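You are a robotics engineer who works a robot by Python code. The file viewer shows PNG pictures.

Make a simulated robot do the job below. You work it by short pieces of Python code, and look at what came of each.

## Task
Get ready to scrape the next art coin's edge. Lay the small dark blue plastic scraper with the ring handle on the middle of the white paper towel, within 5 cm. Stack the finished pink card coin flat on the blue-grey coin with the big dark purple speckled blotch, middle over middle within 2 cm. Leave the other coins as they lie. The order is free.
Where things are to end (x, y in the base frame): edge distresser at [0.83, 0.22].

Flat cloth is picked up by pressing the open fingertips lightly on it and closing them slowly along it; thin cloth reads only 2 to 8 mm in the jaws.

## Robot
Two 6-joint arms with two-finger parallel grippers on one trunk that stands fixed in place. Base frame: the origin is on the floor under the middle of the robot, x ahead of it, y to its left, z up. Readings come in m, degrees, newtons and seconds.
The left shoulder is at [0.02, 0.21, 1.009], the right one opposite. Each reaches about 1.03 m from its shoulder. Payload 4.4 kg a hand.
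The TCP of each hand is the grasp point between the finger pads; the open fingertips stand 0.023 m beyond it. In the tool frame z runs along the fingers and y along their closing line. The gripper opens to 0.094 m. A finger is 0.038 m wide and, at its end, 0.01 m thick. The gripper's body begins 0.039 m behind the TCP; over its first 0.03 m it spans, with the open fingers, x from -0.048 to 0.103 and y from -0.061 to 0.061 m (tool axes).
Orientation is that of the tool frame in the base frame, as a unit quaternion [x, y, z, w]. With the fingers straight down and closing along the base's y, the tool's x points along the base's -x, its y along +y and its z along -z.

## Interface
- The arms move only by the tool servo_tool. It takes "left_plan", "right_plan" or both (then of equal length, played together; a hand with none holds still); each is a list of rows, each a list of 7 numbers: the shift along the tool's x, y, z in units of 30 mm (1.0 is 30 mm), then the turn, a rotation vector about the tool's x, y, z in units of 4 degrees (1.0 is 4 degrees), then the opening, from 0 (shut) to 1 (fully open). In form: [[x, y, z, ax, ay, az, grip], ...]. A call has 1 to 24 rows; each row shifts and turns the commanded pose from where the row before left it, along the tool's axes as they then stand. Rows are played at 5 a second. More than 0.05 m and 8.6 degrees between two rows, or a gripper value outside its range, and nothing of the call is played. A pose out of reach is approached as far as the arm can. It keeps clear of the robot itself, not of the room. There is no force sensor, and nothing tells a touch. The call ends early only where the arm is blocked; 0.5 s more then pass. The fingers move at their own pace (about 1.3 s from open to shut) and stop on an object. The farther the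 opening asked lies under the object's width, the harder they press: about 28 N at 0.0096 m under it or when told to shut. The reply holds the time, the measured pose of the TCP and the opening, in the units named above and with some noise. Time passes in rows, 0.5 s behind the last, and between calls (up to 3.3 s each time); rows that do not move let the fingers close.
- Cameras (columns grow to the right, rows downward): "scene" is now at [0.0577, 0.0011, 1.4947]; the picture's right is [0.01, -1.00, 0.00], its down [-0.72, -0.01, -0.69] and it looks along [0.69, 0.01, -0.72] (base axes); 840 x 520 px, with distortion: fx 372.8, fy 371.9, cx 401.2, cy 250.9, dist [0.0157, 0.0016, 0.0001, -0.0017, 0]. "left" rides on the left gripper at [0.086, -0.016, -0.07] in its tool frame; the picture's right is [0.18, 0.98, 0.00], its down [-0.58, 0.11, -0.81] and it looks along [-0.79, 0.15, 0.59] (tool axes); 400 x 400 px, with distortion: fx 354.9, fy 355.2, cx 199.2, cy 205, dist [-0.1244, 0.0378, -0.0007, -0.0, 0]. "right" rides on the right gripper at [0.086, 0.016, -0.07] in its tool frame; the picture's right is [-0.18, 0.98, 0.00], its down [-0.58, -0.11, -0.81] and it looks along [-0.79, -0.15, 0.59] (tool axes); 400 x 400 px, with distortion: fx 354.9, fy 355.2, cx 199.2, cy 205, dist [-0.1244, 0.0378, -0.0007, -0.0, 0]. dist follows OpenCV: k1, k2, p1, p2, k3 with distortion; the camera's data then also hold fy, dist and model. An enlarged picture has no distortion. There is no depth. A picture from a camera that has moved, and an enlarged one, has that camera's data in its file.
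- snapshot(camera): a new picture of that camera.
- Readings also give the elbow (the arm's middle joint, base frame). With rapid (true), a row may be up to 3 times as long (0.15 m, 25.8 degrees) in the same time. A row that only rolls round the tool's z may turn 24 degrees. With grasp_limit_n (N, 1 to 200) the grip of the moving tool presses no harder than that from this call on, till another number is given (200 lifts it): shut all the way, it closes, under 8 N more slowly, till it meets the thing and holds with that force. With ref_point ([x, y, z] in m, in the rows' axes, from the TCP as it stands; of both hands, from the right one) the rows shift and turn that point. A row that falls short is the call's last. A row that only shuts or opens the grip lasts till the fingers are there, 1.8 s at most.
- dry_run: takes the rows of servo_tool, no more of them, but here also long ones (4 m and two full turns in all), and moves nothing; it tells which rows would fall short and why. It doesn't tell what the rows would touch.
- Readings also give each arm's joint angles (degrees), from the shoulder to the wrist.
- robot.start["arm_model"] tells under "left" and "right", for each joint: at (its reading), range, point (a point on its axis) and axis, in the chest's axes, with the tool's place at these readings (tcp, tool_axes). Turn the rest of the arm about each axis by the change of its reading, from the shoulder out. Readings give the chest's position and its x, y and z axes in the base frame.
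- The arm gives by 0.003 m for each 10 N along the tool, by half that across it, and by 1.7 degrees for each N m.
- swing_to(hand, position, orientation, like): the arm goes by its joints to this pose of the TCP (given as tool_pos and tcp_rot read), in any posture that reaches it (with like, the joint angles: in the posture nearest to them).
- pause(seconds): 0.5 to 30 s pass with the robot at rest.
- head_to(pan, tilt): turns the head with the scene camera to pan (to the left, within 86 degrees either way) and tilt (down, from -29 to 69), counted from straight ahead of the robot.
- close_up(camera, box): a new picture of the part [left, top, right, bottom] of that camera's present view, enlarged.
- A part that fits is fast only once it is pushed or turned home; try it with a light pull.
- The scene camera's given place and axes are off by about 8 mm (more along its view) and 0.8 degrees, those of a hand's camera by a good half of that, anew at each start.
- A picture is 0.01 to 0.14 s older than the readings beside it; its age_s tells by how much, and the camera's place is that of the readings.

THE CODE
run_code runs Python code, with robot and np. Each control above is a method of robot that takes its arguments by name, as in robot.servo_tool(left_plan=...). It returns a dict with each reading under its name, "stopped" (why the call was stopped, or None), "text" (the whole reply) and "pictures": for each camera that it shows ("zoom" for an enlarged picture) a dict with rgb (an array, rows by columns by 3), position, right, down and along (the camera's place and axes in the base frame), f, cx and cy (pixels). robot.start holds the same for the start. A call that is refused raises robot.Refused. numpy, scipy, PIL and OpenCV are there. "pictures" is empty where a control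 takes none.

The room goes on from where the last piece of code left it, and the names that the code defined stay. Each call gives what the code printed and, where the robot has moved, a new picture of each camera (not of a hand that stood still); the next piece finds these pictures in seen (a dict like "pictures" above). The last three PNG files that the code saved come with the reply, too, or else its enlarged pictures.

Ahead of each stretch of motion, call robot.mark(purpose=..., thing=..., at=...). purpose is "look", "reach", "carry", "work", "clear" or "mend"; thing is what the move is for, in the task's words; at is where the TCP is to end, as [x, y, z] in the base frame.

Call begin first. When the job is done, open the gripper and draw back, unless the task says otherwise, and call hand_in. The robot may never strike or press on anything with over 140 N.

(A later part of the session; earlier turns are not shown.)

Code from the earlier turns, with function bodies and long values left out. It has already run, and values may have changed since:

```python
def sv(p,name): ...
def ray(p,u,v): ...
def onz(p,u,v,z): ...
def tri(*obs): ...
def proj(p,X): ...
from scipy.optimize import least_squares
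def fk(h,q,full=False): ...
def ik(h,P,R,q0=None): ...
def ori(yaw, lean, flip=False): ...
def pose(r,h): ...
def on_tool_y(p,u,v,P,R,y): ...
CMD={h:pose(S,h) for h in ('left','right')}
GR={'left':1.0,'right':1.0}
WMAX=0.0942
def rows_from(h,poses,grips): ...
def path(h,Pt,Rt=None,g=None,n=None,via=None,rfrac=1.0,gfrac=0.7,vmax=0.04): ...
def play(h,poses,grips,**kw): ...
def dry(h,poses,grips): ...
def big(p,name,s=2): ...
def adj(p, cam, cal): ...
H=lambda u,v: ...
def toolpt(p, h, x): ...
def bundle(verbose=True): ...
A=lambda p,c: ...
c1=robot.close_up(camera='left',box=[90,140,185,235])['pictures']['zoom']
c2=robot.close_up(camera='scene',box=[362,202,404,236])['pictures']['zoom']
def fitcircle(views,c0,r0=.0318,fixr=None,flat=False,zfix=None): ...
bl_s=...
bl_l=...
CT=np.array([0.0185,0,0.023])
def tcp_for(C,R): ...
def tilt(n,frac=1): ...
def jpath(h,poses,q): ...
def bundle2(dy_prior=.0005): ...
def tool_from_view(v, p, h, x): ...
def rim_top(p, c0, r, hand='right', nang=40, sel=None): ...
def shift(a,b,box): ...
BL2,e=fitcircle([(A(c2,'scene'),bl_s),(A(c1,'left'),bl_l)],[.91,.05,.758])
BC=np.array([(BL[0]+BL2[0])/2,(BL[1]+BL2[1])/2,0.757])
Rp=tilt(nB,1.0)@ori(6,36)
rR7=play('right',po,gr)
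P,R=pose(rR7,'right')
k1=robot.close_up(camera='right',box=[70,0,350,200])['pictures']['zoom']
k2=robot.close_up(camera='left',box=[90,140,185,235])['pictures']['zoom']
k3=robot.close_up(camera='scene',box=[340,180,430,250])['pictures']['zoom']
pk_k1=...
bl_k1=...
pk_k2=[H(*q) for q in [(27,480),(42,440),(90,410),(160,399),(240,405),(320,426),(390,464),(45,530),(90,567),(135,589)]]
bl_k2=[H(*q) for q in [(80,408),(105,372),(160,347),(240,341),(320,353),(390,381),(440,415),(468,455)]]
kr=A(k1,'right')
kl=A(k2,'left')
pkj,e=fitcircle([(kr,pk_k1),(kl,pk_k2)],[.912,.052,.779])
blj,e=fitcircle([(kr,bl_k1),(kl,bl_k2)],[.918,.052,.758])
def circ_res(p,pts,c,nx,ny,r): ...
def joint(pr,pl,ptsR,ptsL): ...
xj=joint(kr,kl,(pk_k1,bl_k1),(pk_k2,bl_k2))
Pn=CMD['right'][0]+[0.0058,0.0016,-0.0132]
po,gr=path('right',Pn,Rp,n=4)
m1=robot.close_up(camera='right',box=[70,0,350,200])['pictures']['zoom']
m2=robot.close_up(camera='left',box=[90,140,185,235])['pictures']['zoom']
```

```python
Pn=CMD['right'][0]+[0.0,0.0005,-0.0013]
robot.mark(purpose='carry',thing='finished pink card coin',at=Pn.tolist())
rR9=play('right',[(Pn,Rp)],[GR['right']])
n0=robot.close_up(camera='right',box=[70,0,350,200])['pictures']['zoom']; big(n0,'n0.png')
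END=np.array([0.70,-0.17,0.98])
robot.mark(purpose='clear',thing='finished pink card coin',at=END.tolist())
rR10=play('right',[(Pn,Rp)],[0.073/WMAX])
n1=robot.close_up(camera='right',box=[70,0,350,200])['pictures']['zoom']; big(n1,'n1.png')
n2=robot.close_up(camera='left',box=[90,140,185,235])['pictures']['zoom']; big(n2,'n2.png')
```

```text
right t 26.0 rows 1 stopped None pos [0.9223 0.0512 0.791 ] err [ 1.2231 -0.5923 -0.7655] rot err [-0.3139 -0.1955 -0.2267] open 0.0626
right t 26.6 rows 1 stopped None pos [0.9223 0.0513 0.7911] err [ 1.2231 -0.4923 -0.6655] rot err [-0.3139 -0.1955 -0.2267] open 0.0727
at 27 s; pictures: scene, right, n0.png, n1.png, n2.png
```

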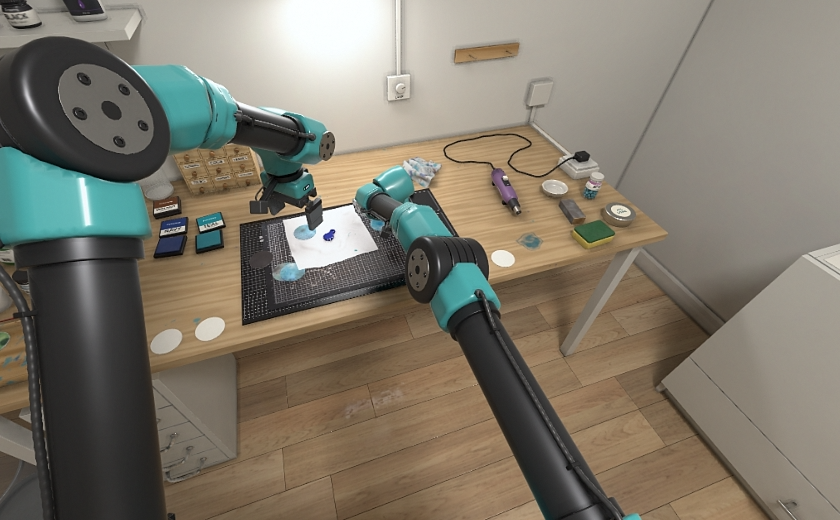

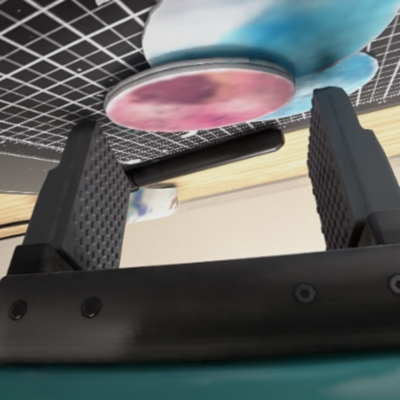

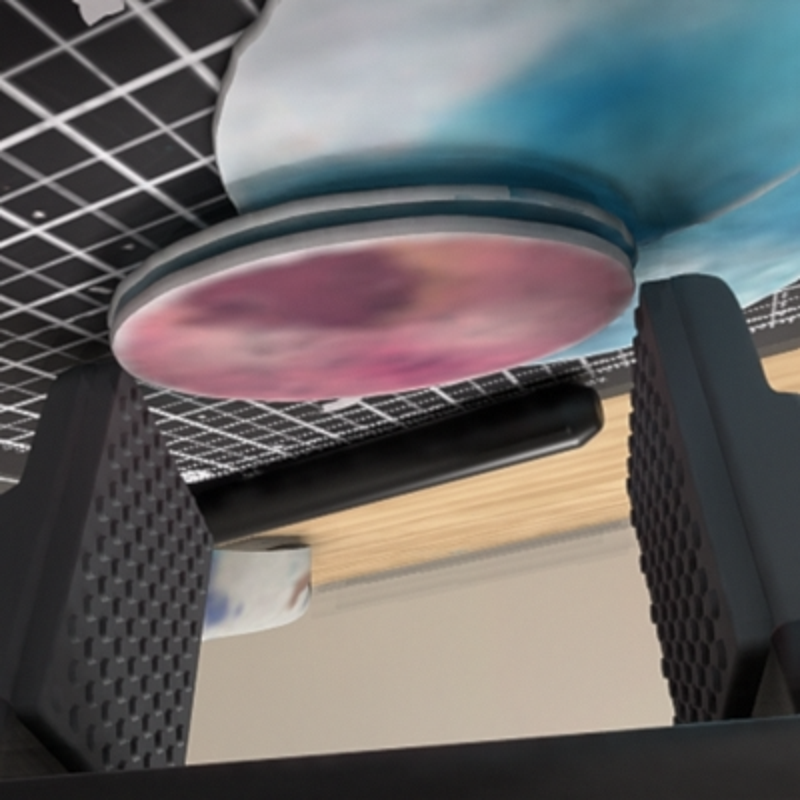

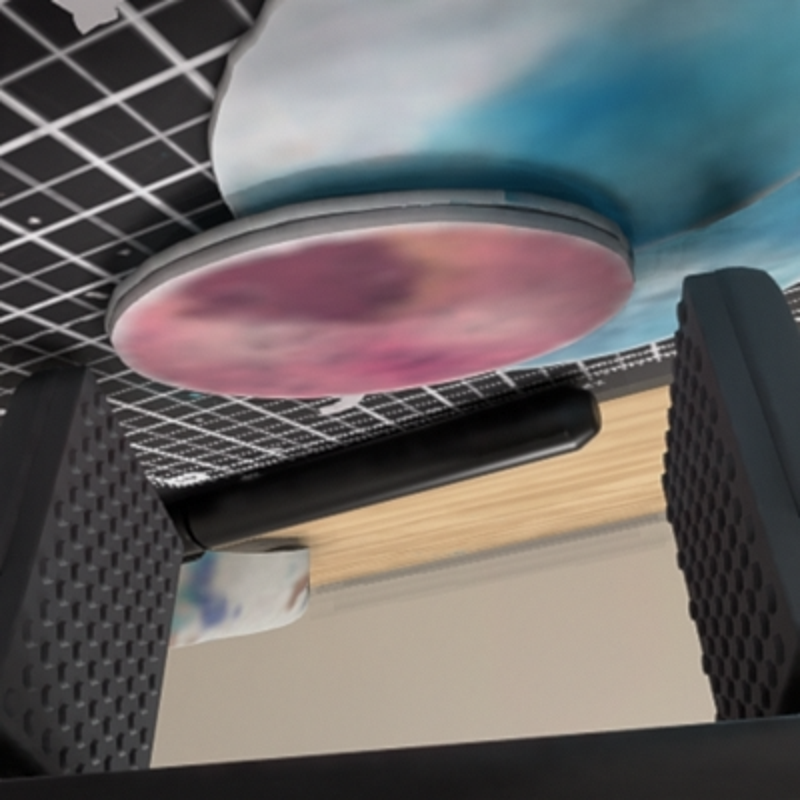

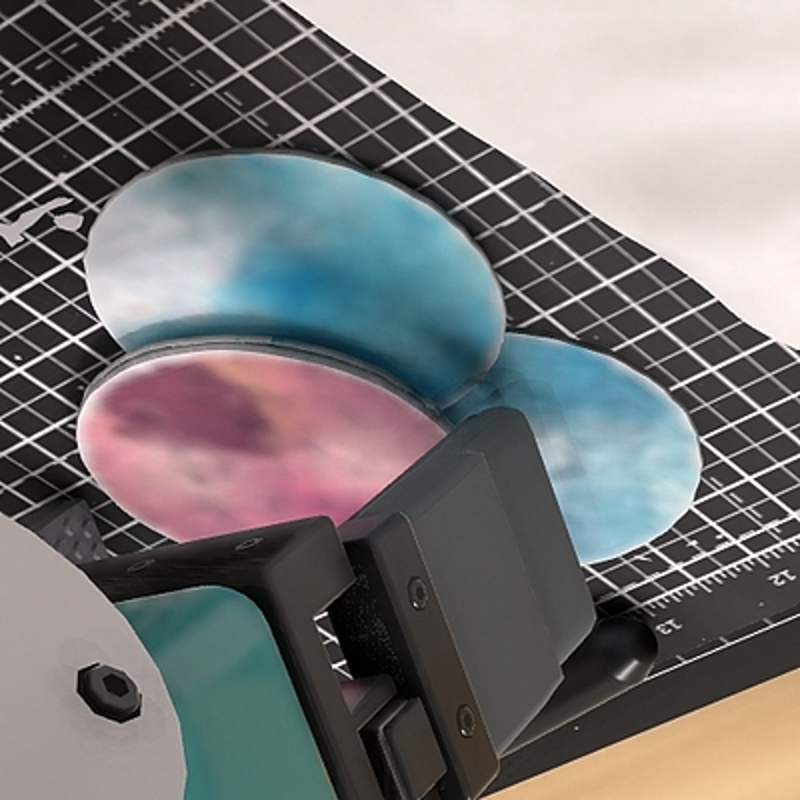

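```python
P0=CMD['right'][0]
po,gr=path('right',END,ori(0,10),n=13,via=[P0+[-0.006,-0.002,0.035],P0+[-0.05,-0.03,0.10]])
gr=[GR['right']]*2+list(np.linspace(GR['right'],1,11))
J=jpath('right',po,rR10['right_joint angles']); print(J.round(0)); print(np.array([p for p,_ in po[:5]]))
assert J[:,7].max()<1
robot.mark(purpose='clear',thing='finished pink card coin',at=END.tolist())
rR11=play('right',po,gr)
o1=robot.close_up(camera='scene',box=[230,180,430,320])['pictures']['zoom']; sv(o1,'o1.png')
o2=robot.close_up(camera='scene',box=[362,202,404,236])['pictures']['zoom']; sv(o2,'o2.png')
o3=robot.close_up(camera='left',box=[80,30,340,240])['pictures']['zoom']; big(o3,'o3.png')
```

```text
[[-18.  88.   0.  32. -34.  36.  31.   0.]
 [-19.  86.   0.  33. -33.  38.  31.   0.]
 [-19.  82.   0.  38. -33.  39.  32.   0.]
 [-20.  75.   0.  48. -34.  39.  35.   0.]
 [-20.  69.   0.  57. -35.  39.  37.   0.]
 [-20.  64.   0.  65. -35.  39.  38.   0.]
 [-19.  59.   0.  72. -35.  40.  39.   0.]
 [-18.  54.   0.  78. -34.  42.  38.   0.]
 [-17.  49.   0.  83. -33.  43.  37.   0.]
 [-16.  46.   0.  88. -32.  43.  36.   0.]
 [-14.  43.   0.  91. -32.  44.  35.   0.]
 [-13.  41.   0.  94. -32.  44.  35.   0.]
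 [-13.  40.   0.  94. -32.  44.  34.   0.]]
[[0.9205 0.0517 0.7986]
 [0.9175 0.0507 0.8169]
 [0.9092 0.047  0.8421]
 [0.8898 0.035  0.872 ]
 [0.8654 0.0174 0.8967]]
right t 29.9 rows 13 stopped None pos [ 0.6979 -0.1694  0.9784] err [-2.1  0.6 -1.6] rot err [ 0.1341 -0.0983 -0.2183] open 0.0935
at 30 s; pictures: scene, right, o1.png, o2.png, o3.png
```

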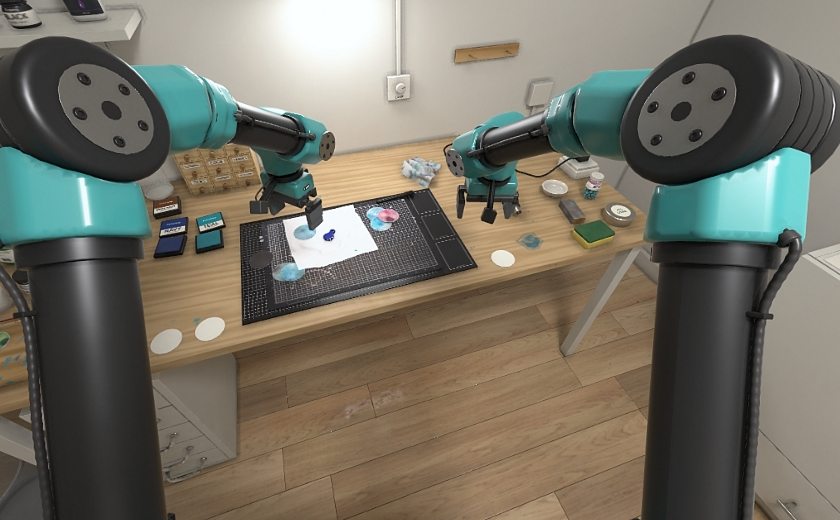

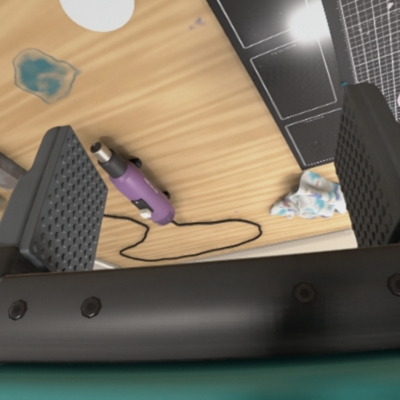

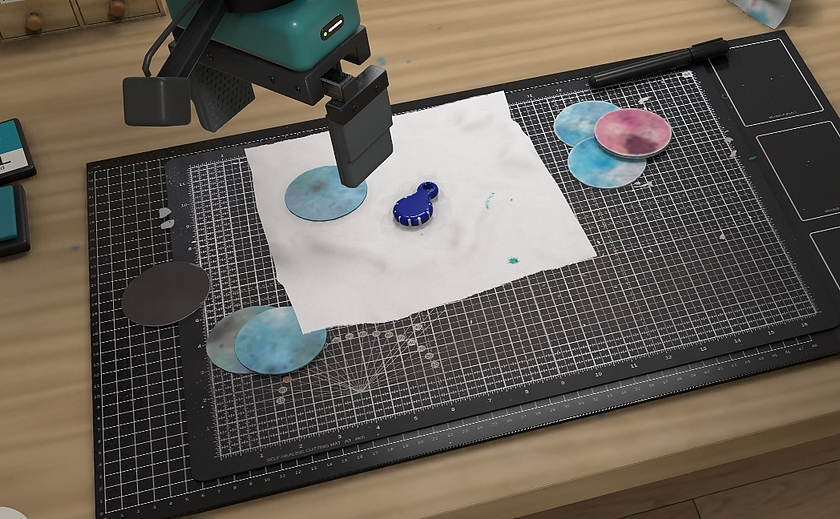

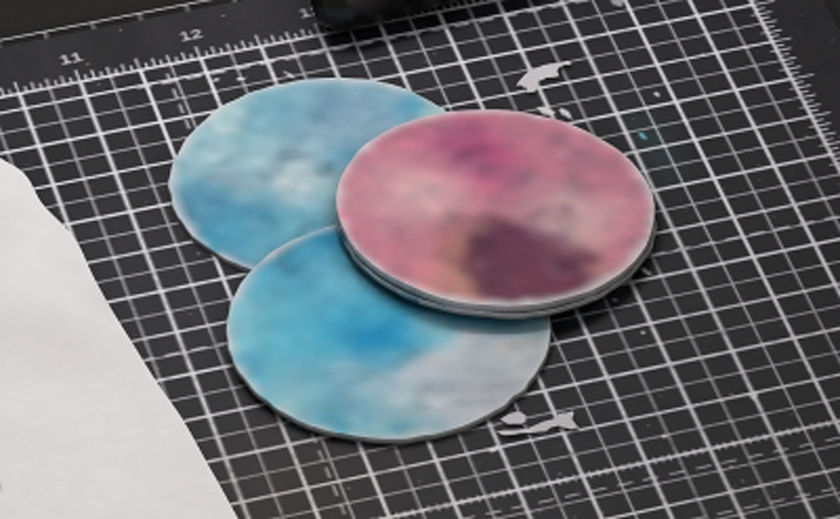

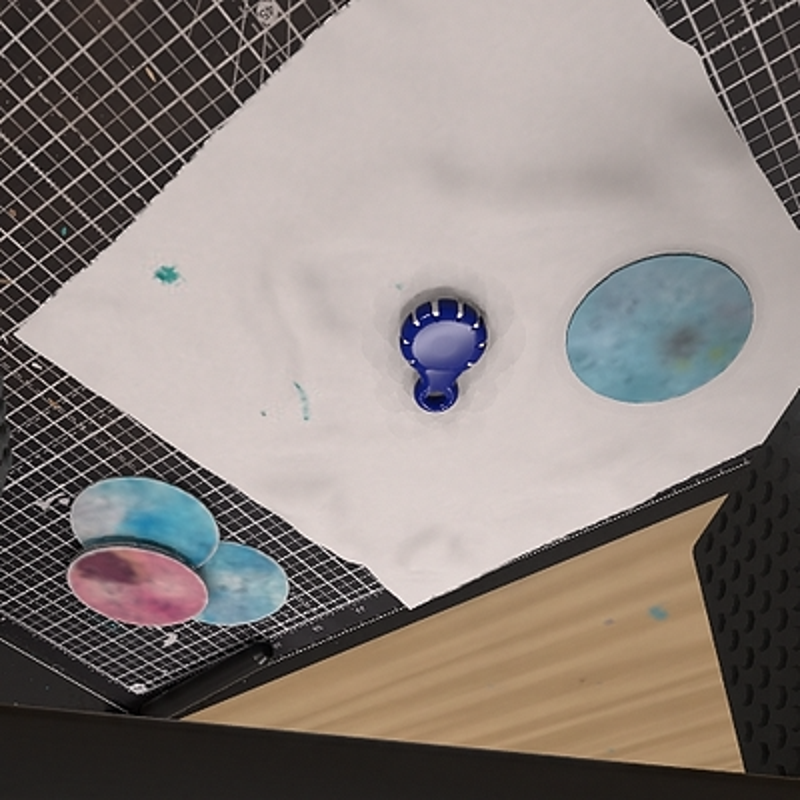

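```python
print('scraper',onz(A(o1,'scene'),415,204,.761),onz(A(o3,'left'),*H(442,352),.761))
print('towel middle',np.mean([onz(A(o1,'scene'),*q,.756) for q in [(303,335),(597,257),(504,91),(245,149)]],0))
nb=np.array([BL2[3],BL2[4],1]);nb/=np.linalg.norm(nb)
o,d=ray(A(o2,'scene'),496,207); X=o+d*((BL2[:3]+.0016*nb-o)@nb)/(d@nb)
o,d=ray(A(c2,'scene'),497,215); Y=o+d*((BL2[:3]-o)@nb)/(d@nb)
print('pink',X,'blotch',Y,'offset mm',np.linalg.norm((X-Y)[:2])*1000)
o4=robot.close_up(camera='scene',box=[470,170,670,300])['pictures']['zoom']
```

```text
scraper [0.8307 0.2186 0.761 ] [0.8296 0.218  0.761 ]
towel middle [0.8388 0.2218 0.756 ]
pink [0.9194 0.0539 0.7606] blotch [0.9189 0.0538 0.759 ] offset mm 0.4951394552281733
at 30 s; pictures: 093_zoom.png
```

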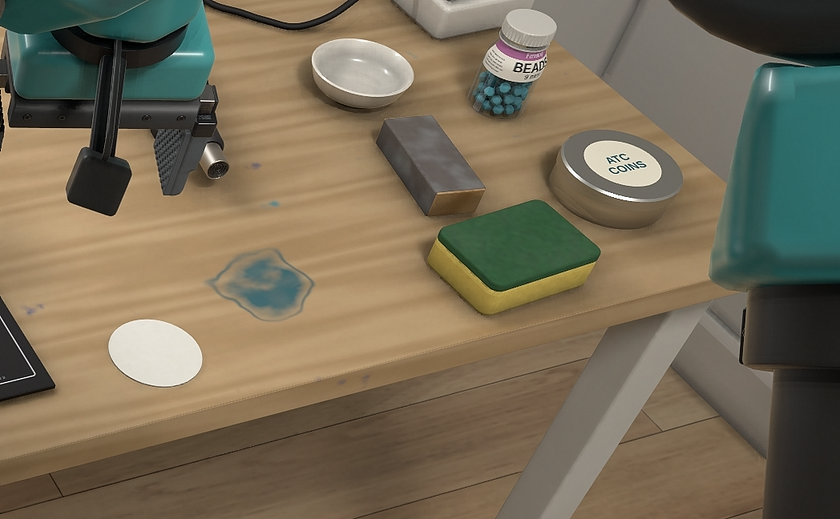

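Request:
hand_in()

```text
Handed in.
```

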